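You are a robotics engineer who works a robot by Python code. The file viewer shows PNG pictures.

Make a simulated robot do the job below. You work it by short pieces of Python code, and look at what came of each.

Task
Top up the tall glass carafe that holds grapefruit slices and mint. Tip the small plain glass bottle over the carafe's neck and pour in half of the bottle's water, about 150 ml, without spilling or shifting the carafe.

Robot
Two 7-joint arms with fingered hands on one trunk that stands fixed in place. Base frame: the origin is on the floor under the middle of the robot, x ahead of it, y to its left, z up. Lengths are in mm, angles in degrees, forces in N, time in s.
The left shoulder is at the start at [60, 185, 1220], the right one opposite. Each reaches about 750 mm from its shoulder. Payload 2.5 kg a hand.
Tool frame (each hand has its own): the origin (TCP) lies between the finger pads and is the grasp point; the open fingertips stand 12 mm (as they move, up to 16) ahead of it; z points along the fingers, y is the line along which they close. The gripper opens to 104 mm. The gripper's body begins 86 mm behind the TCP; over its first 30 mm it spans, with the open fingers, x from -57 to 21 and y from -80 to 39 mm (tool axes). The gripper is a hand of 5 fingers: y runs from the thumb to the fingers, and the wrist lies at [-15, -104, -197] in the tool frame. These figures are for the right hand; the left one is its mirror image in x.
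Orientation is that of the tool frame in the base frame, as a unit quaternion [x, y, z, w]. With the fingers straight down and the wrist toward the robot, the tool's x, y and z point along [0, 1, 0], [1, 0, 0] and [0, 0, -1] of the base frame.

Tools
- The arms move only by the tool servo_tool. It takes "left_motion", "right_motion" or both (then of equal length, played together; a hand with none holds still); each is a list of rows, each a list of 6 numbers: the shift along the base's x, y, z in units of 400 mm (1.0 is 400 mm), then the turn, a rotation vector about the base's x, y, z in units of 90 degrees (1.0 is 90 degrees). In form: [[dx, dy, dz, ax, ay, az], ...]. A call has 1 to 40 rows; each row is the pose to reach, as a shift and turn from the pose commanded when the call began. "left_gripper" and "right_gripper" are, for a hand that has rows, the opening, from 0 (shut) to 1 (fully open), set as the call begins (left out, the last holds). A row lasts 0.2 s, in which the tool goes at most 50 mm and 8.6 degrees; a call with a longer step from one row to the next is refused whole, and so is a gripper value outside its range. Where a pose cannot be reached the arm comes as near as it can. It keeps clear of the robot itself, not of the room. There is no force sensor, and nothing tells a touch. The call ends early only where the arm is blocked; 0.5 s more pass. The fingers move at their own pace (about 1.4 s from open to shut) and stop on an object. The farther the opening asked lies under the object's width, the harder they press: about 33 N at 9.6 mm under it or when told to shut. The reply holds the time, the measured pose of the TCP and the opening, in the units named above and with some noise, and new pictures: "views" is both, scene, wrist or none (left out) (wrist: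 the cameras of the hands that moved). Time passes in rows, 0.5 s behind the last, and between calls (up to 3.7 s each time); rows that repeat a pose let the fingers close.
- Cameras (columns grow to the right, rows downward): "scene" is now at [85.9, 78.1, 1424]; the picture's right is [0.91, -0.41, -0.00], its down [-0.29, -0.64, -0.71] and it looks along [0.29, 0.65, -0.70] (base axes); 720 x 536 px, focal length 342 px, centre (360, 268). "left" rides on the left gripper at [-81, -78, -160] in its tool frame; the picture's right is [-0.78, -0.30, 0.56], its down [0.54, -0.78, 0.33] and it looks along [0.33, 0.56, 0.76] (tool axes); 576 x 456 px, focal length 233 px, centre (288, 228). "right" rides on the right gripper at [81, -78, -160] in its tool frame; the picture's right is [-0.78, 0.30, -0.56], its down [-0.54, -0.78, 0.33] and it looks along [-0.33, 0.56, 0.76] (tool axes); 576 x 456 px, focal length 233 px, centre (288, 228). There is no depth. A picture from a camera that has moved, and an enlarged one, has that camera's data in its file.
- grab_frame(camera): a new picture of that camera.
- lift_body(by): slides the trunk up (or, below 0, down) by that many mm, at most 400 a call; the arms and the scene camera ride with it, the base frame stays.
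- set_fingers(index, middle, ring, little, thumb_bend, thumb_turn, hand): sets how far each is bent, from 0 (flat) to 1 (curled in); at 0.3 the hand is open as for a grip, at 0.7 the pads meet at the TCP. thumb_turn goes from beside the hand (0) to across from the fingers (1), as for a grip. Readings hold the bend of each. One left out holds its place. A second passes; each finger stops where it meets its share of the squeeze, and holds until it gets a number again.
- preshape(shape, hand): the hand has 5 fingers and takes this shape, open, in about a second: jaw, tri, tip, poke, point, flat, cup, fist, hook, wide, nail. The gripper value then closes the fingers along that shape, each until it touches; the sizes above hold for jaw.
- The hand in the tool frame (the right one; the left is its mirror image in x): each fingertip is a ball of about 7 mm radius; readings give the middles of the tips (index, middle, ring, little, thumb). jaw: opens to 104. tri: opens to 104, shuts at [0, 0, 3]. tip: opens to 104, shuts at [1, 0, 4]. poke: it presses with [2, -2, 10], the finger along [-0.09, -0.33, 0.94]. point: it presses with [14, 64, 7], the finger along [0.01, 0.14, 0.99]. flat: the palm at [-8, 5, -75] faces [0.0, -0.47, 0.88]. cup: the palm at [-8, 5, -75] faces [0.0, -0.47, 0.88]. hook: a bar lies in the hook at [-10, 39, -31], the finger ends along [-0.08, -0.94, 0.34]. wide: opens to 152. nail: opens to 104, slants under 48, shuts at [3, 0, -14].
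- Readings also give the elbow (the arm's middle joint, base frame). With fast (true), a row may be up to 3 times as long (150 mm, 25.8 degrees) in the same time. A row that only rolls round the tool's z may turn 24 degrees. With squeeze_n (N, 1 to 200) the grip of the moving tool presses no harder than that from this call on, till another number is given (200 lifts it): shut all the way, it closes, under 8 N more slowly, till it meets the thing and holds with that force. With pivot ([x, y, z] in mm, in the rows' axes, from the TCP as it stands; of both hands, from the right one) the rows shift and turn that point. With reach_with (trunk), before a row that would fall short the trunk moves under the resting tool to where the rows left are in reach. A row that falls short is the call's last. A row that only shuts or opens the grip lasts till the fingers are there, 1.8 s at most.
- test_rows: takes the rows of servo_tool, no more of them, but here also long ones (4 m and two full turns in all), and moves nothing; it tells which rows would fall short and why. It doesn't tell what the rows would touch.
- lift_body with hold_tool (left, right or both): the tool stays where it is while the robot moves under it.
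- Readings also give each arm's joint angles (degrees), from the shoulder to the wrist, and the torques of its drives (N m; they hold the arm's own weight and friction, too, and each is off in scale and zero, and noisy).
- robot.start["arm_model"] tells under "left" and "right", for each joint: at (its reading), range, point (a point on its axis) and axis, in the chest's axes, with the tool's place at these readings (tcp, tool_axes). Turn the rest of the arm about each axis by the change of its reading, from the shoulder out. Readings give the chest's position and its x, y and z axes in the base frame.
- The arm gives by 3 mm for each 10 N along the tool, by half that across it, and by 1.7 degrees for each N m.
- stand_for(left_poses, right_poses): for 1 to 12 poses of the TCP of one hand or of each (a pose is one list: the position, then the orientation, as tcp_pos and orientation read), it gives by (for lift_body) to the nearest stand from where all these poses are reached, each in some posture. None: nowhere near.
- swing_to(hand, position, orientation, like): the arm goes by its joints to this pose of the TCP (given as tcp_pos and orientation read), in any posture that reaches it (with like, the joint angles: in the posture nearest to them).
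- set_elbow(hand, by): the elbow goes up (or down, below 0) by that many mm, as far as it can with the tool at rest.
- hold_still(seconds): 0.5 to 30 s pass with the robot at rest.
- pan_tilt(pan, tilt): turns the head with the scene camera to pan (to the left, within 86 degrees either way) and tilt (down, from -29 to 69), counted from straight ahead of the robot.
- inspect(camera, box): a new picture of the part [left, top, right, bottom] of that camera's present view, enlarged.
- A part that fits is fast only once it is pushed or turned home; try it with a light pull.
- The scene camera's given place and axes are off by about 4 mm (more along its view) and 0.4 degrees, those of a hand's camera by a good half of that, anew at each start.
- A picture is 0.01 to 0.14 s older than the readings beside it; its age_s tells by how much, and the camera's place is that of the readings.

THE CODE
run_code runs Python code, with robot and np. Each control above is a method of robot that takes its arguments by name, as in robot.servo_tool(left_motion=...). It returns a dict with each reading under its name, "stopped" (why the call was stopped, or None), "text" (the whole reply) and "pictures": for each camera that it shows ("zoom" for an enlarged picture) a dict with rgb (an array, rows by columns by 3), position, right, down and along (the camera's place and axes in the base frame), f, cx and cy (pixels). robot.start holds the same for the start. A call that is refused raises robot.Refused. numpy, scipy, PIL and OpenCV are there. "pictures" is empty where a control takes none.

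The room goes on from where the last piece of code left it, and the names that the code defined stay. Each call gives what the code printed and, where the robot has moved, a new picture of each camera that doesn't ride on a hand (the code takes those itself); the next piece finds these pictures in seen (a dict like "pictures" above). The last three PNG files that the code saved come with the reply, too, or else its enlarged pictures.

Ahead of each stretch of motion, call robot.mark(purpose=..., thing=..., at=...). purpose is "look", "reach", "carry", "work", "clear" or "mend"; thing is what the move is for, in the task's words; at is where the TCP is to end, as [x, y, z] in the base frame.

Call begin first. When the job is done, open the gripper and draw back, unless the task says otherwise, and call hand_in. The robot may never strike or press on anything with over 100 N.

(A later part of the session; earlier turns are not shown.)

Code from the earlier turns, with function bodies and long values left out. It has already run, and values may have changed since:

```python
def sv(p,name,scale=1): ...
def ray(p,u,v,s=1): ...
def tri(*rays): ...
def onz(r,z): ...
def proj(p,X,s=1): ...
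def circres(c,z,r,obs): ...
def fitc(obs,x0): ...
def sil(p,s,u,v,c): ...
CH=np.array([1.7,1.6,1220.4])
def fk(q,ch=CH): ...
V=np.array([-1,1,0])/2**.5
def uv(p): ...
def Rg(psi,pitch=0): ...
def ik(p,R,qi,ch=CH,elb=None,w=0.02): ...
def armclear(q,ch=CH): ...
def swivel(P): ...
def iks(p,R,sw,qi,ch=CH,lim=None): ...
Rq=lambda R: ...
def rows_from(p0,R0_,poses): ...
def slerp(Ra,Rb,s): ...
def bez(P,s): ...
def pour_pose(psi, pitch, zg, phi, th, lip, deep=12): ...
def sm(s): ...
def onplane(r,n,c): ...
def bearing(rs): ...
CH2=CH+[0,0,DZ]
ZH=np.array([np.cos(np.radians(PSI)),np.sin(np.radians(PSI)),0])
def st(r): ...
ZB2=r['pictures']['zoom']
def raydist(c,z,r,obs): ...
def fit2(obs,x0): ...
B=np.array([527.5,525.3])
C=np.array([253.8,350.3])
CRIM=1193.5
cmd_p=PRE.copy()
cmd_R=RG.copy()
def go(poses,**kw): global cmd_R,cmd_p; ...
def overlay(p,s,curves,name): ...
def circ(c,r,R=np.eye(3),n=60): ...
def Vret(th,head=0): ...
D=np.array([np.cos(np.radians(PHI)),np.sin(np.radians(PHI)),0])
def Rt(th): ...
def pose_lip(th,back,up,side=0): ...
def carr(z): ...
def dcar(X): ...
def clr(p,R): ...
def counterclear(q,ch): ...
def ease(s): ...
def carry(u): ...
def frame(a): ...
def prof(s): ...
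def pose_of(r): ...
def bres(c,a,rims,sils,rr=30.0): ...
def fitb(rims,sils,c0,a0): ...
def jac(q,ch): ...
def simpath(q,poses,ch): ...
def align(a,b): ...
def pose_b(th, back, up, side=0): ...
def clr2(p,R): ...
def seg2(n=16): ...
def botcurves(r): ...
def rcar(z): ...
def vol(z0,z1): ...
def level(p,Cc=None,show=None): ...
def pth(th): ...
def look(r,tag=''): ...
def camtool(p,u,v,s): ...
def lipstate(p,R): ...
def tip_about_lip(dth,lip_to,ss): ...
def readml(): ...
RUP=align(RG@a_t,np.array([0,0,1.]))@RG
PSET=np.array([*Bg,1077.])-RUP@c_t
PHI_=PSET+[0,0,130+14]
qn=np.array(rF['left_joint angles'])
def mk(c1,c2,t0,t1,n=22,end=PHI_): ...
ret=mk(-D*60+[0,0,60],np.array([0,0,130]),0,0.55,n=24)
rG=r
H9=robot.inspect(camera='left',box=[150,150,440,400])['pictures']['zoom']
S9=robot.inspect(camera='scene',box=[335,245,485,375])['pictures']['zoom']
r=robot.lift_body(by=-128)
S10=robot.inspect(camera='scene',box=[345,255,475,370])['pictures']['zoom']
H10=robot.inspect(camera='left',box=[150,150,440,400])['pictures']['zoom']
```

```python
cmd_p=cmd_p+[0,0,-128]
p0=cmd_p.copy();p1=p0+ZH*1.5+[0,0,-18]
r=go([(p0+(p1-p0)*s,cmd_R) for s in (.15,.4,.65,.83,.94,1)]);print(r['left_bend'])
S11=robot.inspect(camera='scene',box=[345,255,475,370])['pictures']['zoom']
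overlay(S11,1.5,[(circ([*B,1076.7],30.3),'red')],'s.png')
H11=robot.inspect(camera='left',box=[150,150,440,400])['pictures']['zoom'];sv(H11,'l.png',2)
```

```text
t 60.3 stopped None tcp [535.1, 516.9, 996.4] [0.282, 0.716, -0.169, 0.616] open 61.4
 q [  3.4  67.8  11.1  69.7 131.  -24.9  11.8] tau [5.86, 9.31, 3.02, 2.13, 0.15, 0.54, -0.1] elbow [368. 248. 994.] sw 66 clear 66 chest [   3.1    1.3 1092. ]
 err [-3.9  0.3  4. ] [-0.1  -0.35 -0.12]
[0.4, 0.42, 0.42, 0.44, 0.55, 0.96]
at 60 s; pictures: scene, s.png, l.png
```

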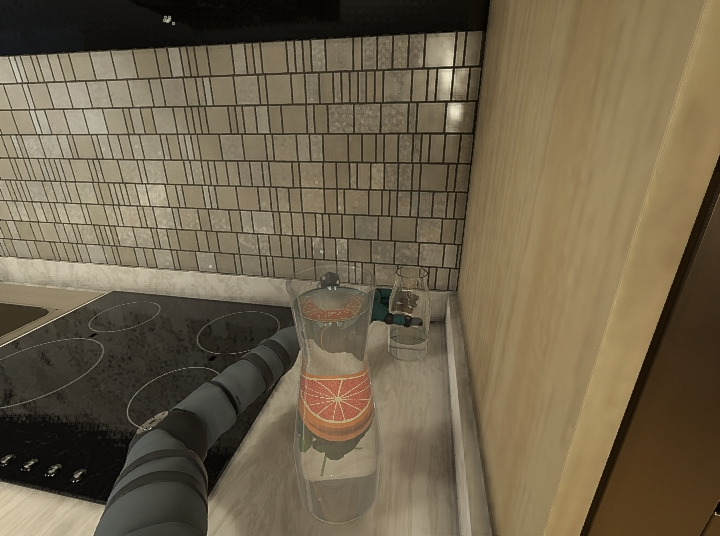

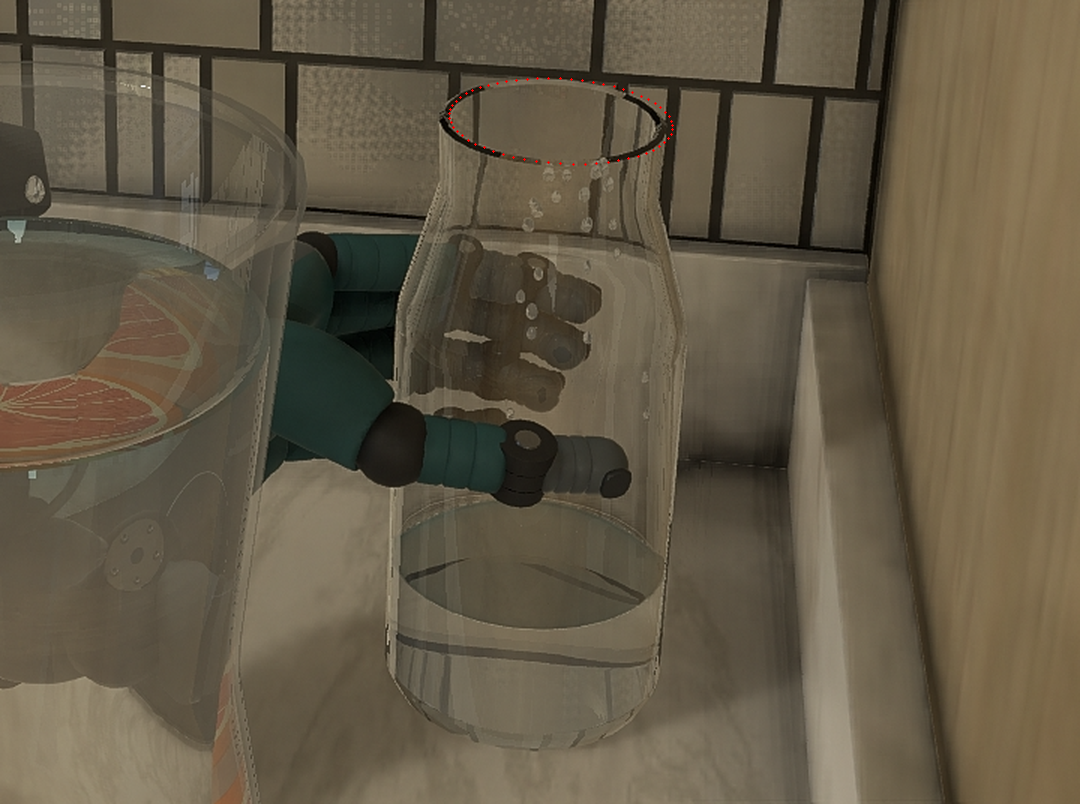

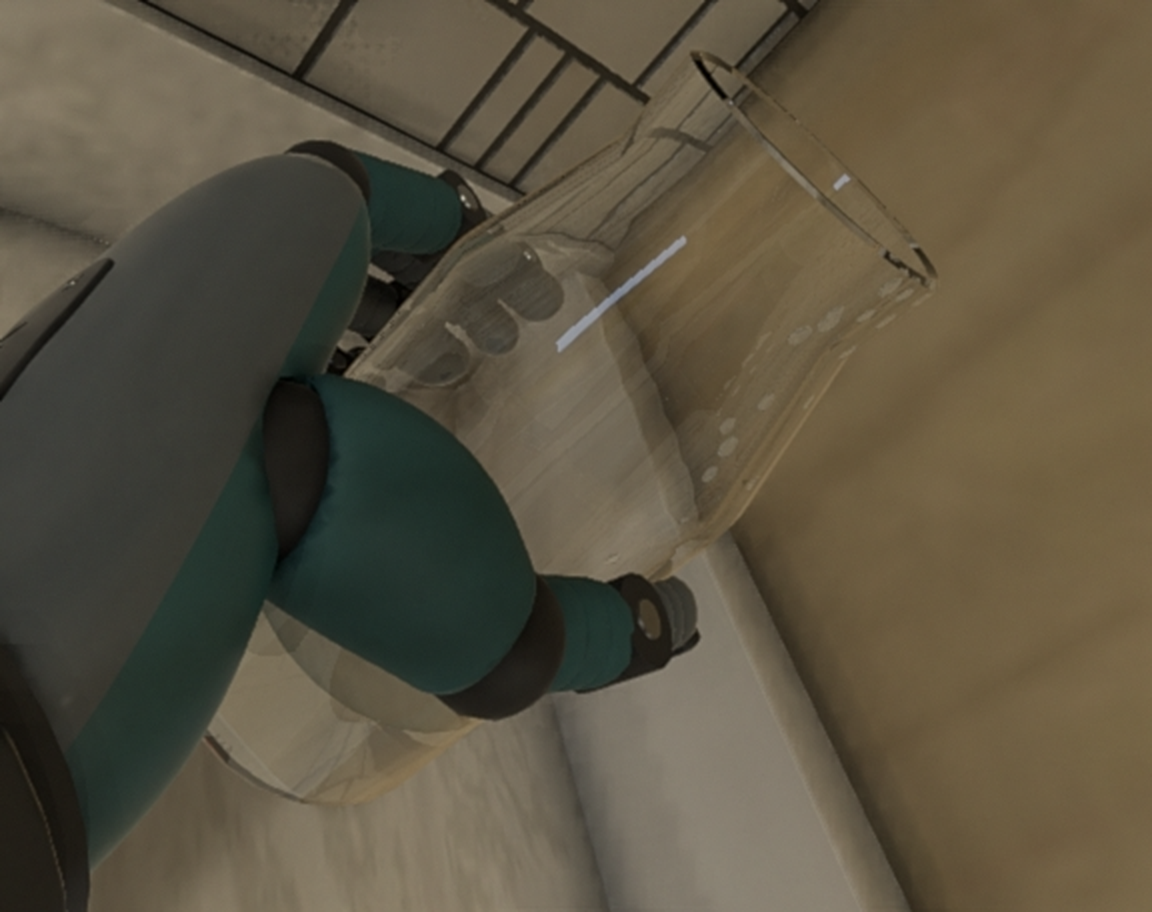

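```python
p0=cmd_p.copy();END=p0-ZH*125+[0,0,110]
ctrl=[p0,p0-ZH*80+[0,0,2],p0-ZH*120+[0,0,20],END]
out=[(bez(ctrl,ease(i/11)),cmd_R) for i in range(1,12)]
o=simpath(np.array(r['left_joint angles']),out,CH2);print([(round(armclear(q,CH2)),round(fk(q,CH2)[2][3][2])) for q in o])
robot.mark(purpose='clear',thing='small plain glass bottle',at=END.round().tolist())
r=go([(p0,cmd_R)],left_gripper=1)
if r['left_opening']>98:
    r=go(out)
S12=robot.inspect(camera='scene',box=[345,255,475,370])['pictures']['zoom']
overlay(S12,1.5,[(circ([*B,1076.7],30.3),'red'),(circ([*B,969],38),'blue'),(circ([*B,936],38),'lime')],'s.png')
S13=robot.inspect(camera='scene',box=[200,240,520,536])['pictures']['zoom'];overlay(S13,1.5,[(circ([*C,CRIM],44.3),'yellow')],'s2.png')
H12=robot.grab_frame(camera='left')['pictures']['left'];sv(H12,'l.png',2)
```

```text
[(65, 992), (72, 992), (83, 992), (95, 994), (103, 998), (107, 1004), (110, 1013), (112, 1023), (113, 1033), (112, 1040), (112, 1042)]
t 62.8 stopped None tcp [536.7, 518.2, 992.9] [0.281, 0.718, -0.171, 0.613] open 96.2
 q [  4.4  67.4  10.1  68.9 130.7 -25.3  11.5] tau [6.48, 9.87, 4.09, 2.14, 0.37, 0.59, -0.1] elbow [369. 250. 994.] sw 65 clear 64 chest [   3.6    1.5 1091.9]
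 err [-2.3  1.6  0.5] [-0.2   0.12 -0.17]
at 66 s; pictures: scene, s.png, s2.png, l.png
```

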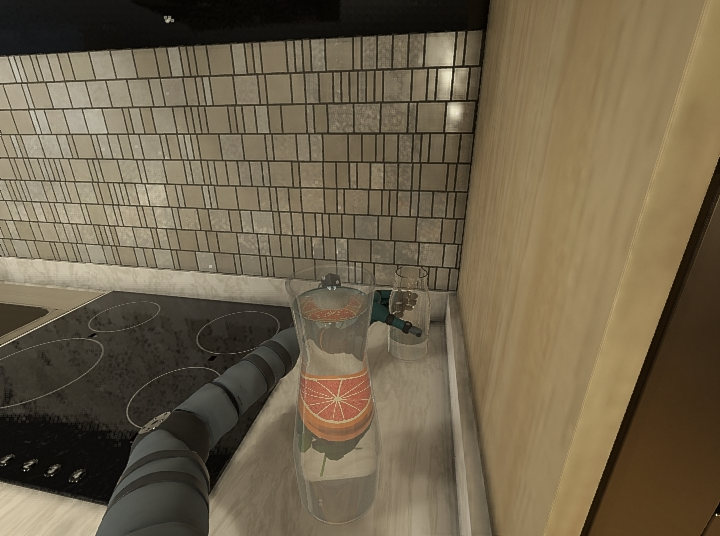

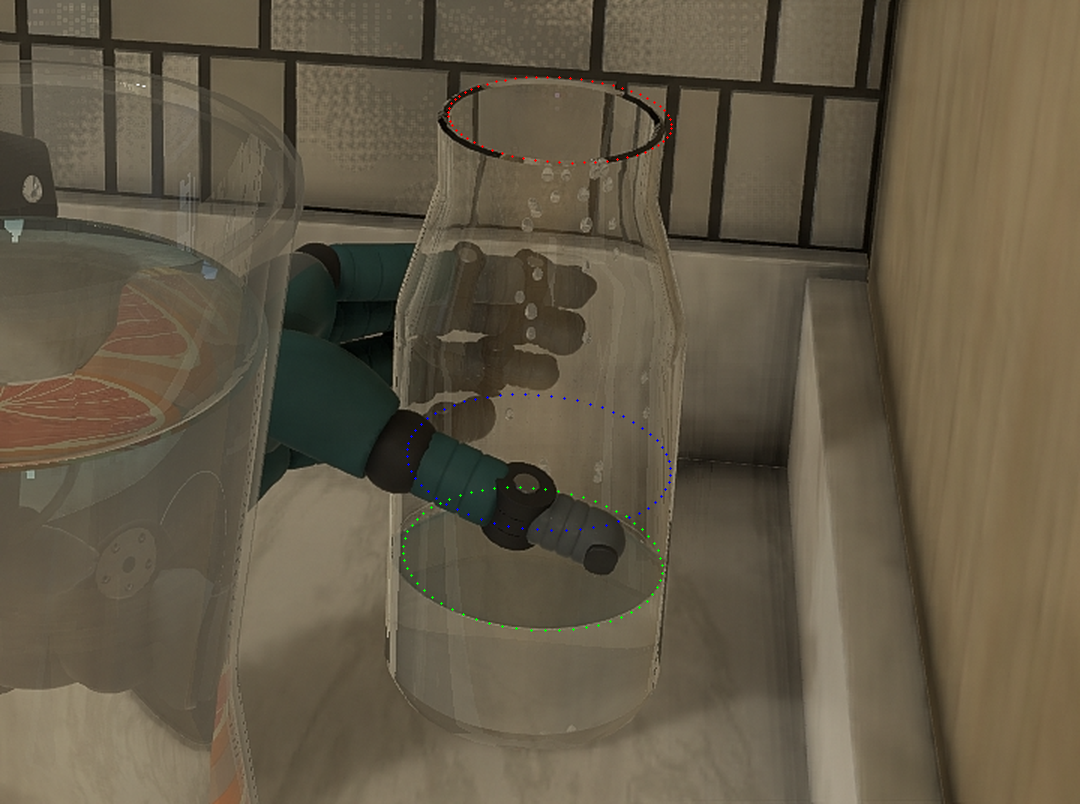

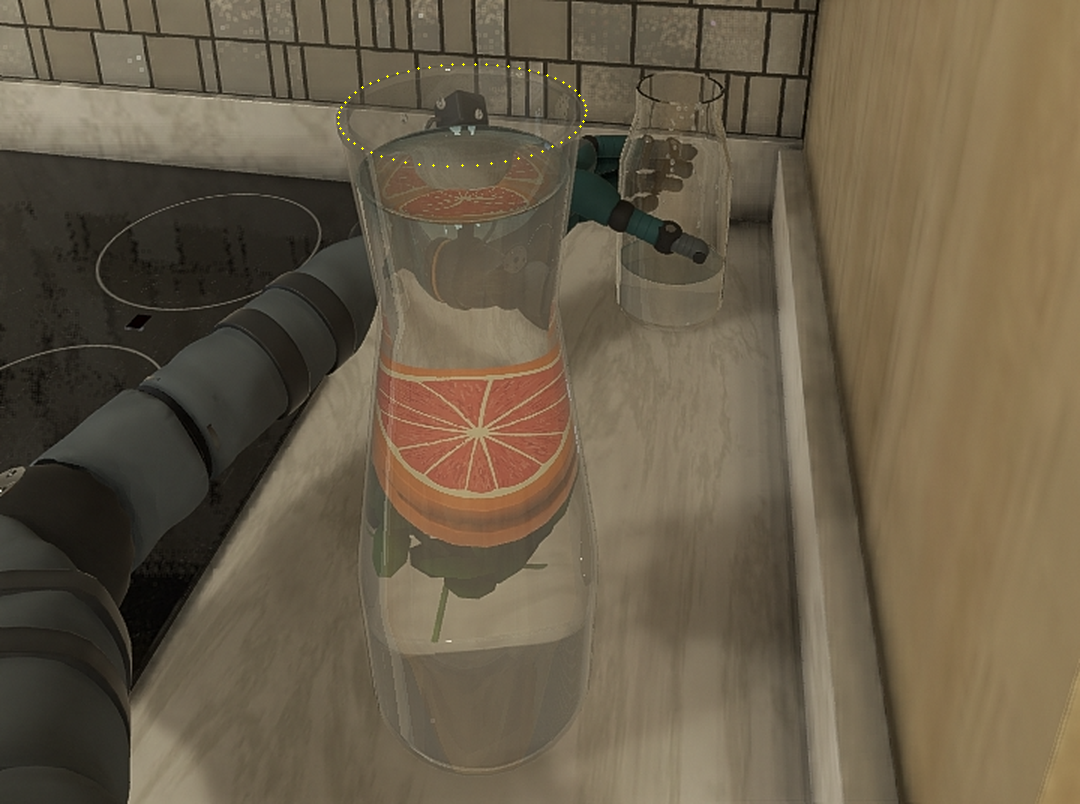

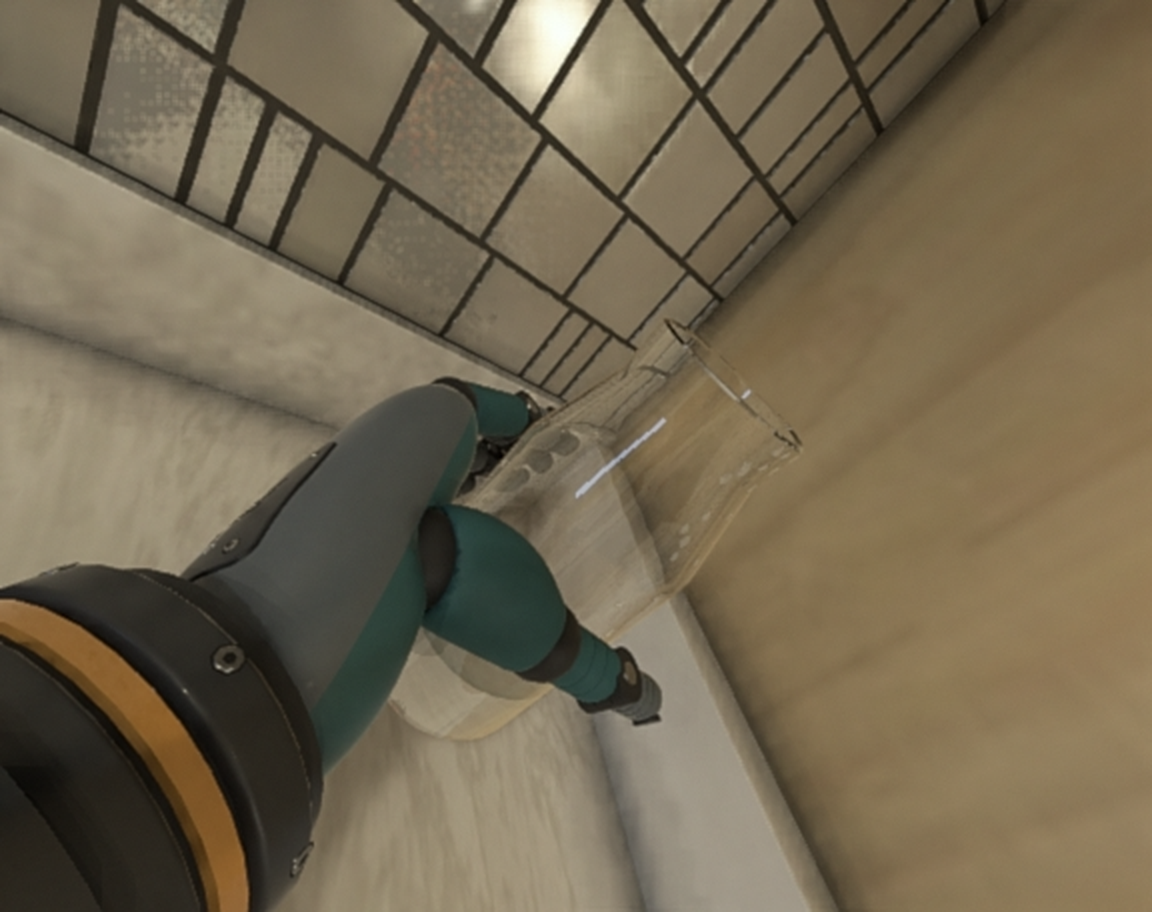

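```python
robot.mark(purpose='clear',thing='small plain glass bottle',at=END.round().tolist())
r=go(out);print(r['left_bend'])
S12=robot.inspect(camera='scene',box=[345,255,475,370])['pictures']['zoom']
overlay(S12,1.5,[(circ([*B,1076.7],30.3),'red'),(circ([*B,969],38),'blue'),(circ([*B,936],38),'lime')],'s.png')
S13=robot.inspect(camera='scene',box=[200,240,520,536])['pictures']['zoom'];overlay(S13,1.5,[(circ([*C,CRIM],44.3),'yellow'),(circ([*C,1169.25],38.7),'lime')],'s2.png')
H12=robot.grab_frame(camera='left')['pictures']['left'];sv(H12,'l.png',2)
```

```text
t 68.7 stopped None tcp [440.5, 595.5, 1103.5] [0.28, 0.719, -0.171, 0.613] open 96.2
 q [-22.5  76.2  54.4  60.7 126.5 -49.1  20.1] tau [4.3, 10.69, 3.55, 2.46, 0.76, 0.88, -0.11] elbow [ 355.  284. 1044.] sw 57 clear 112 chest [   2.5    3.3 1090.3]
 err [0.  1.9 1.1] [-0.25  0.21 -0.05]
[0.32, 0.3, 0.3, 0.33, 0.33, 0.98]
at 71 s; pictures: scene, s.png, s2.png, l.png
```

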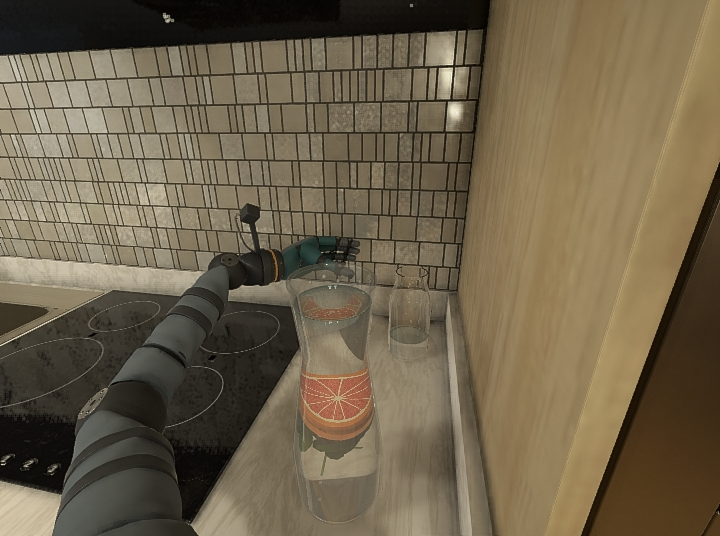

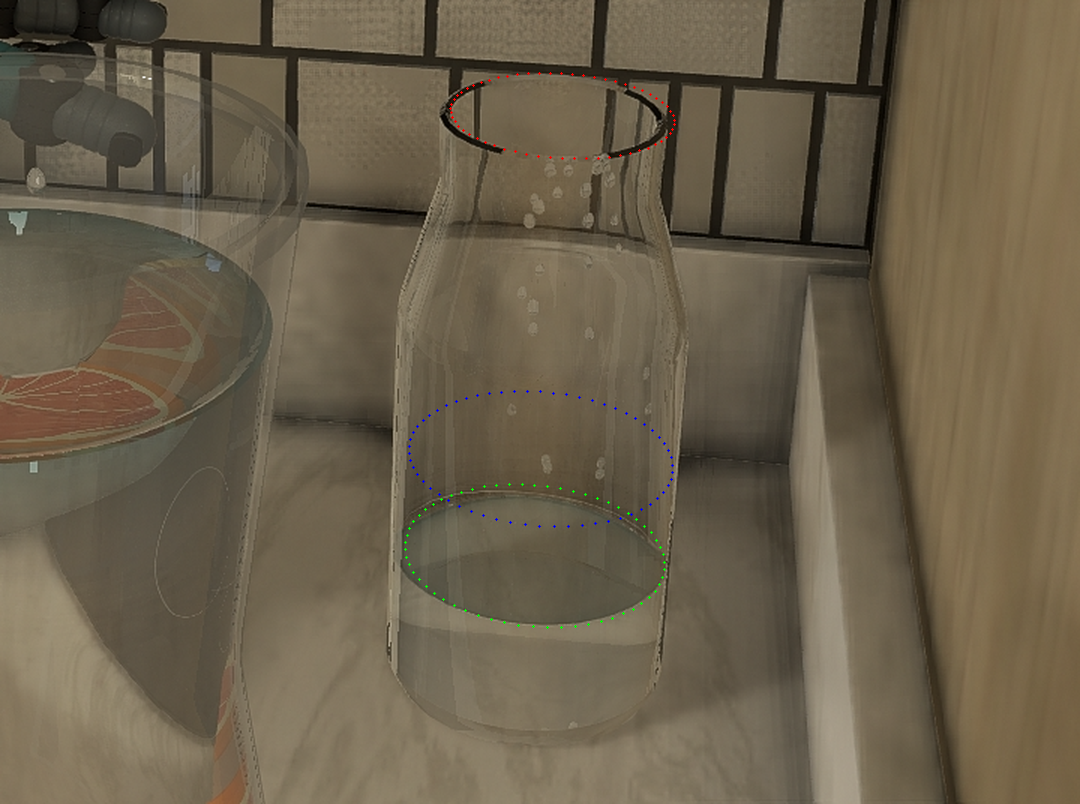

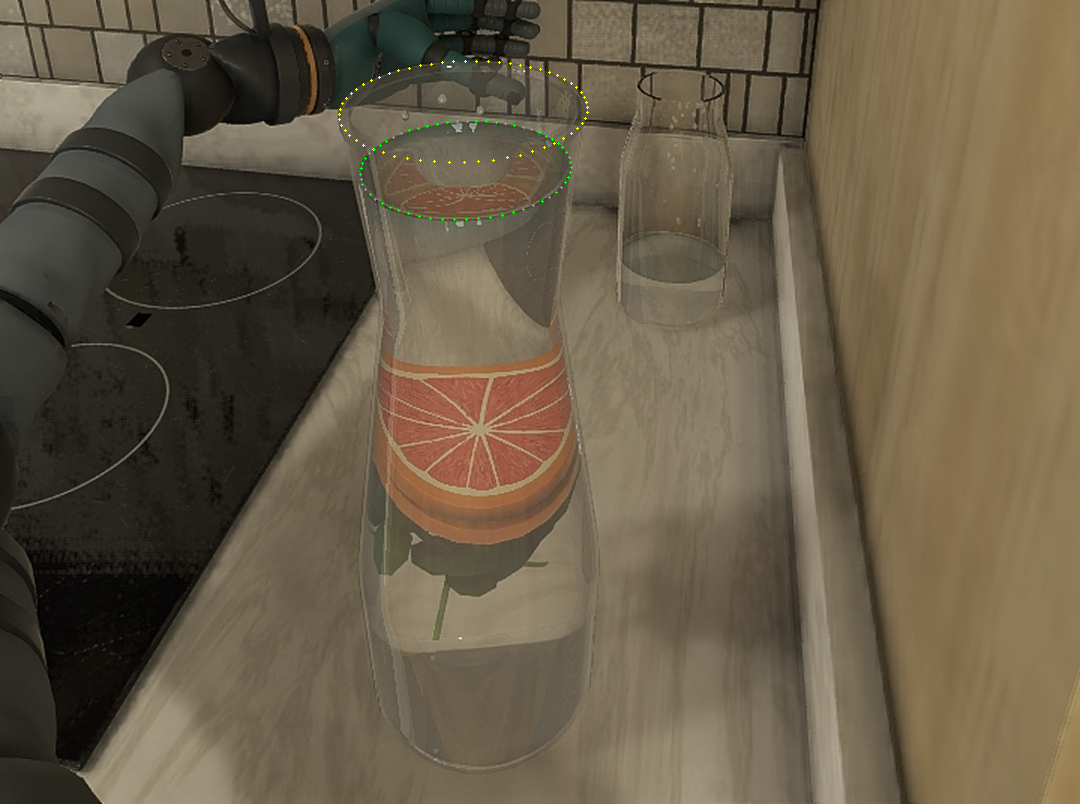

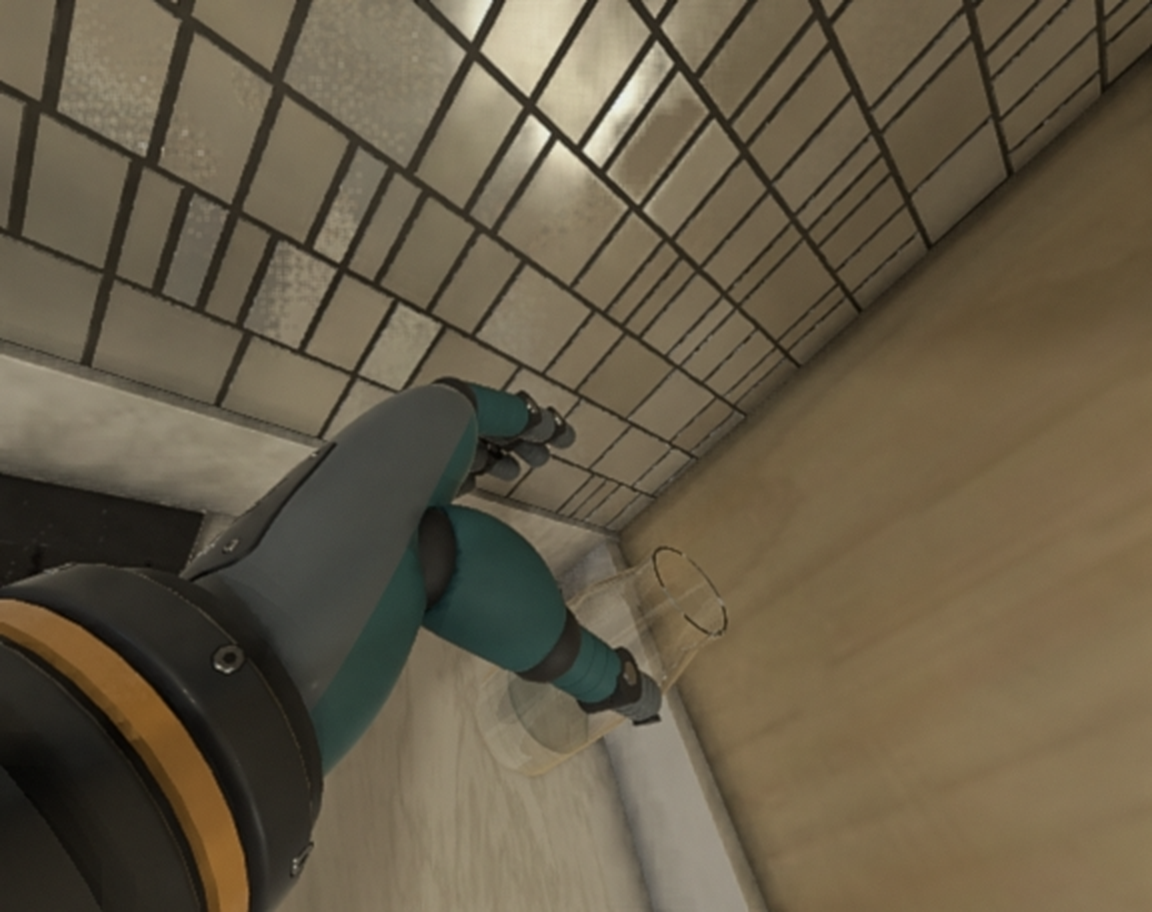

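Request:
hand_in()

```text
Handed in.
```

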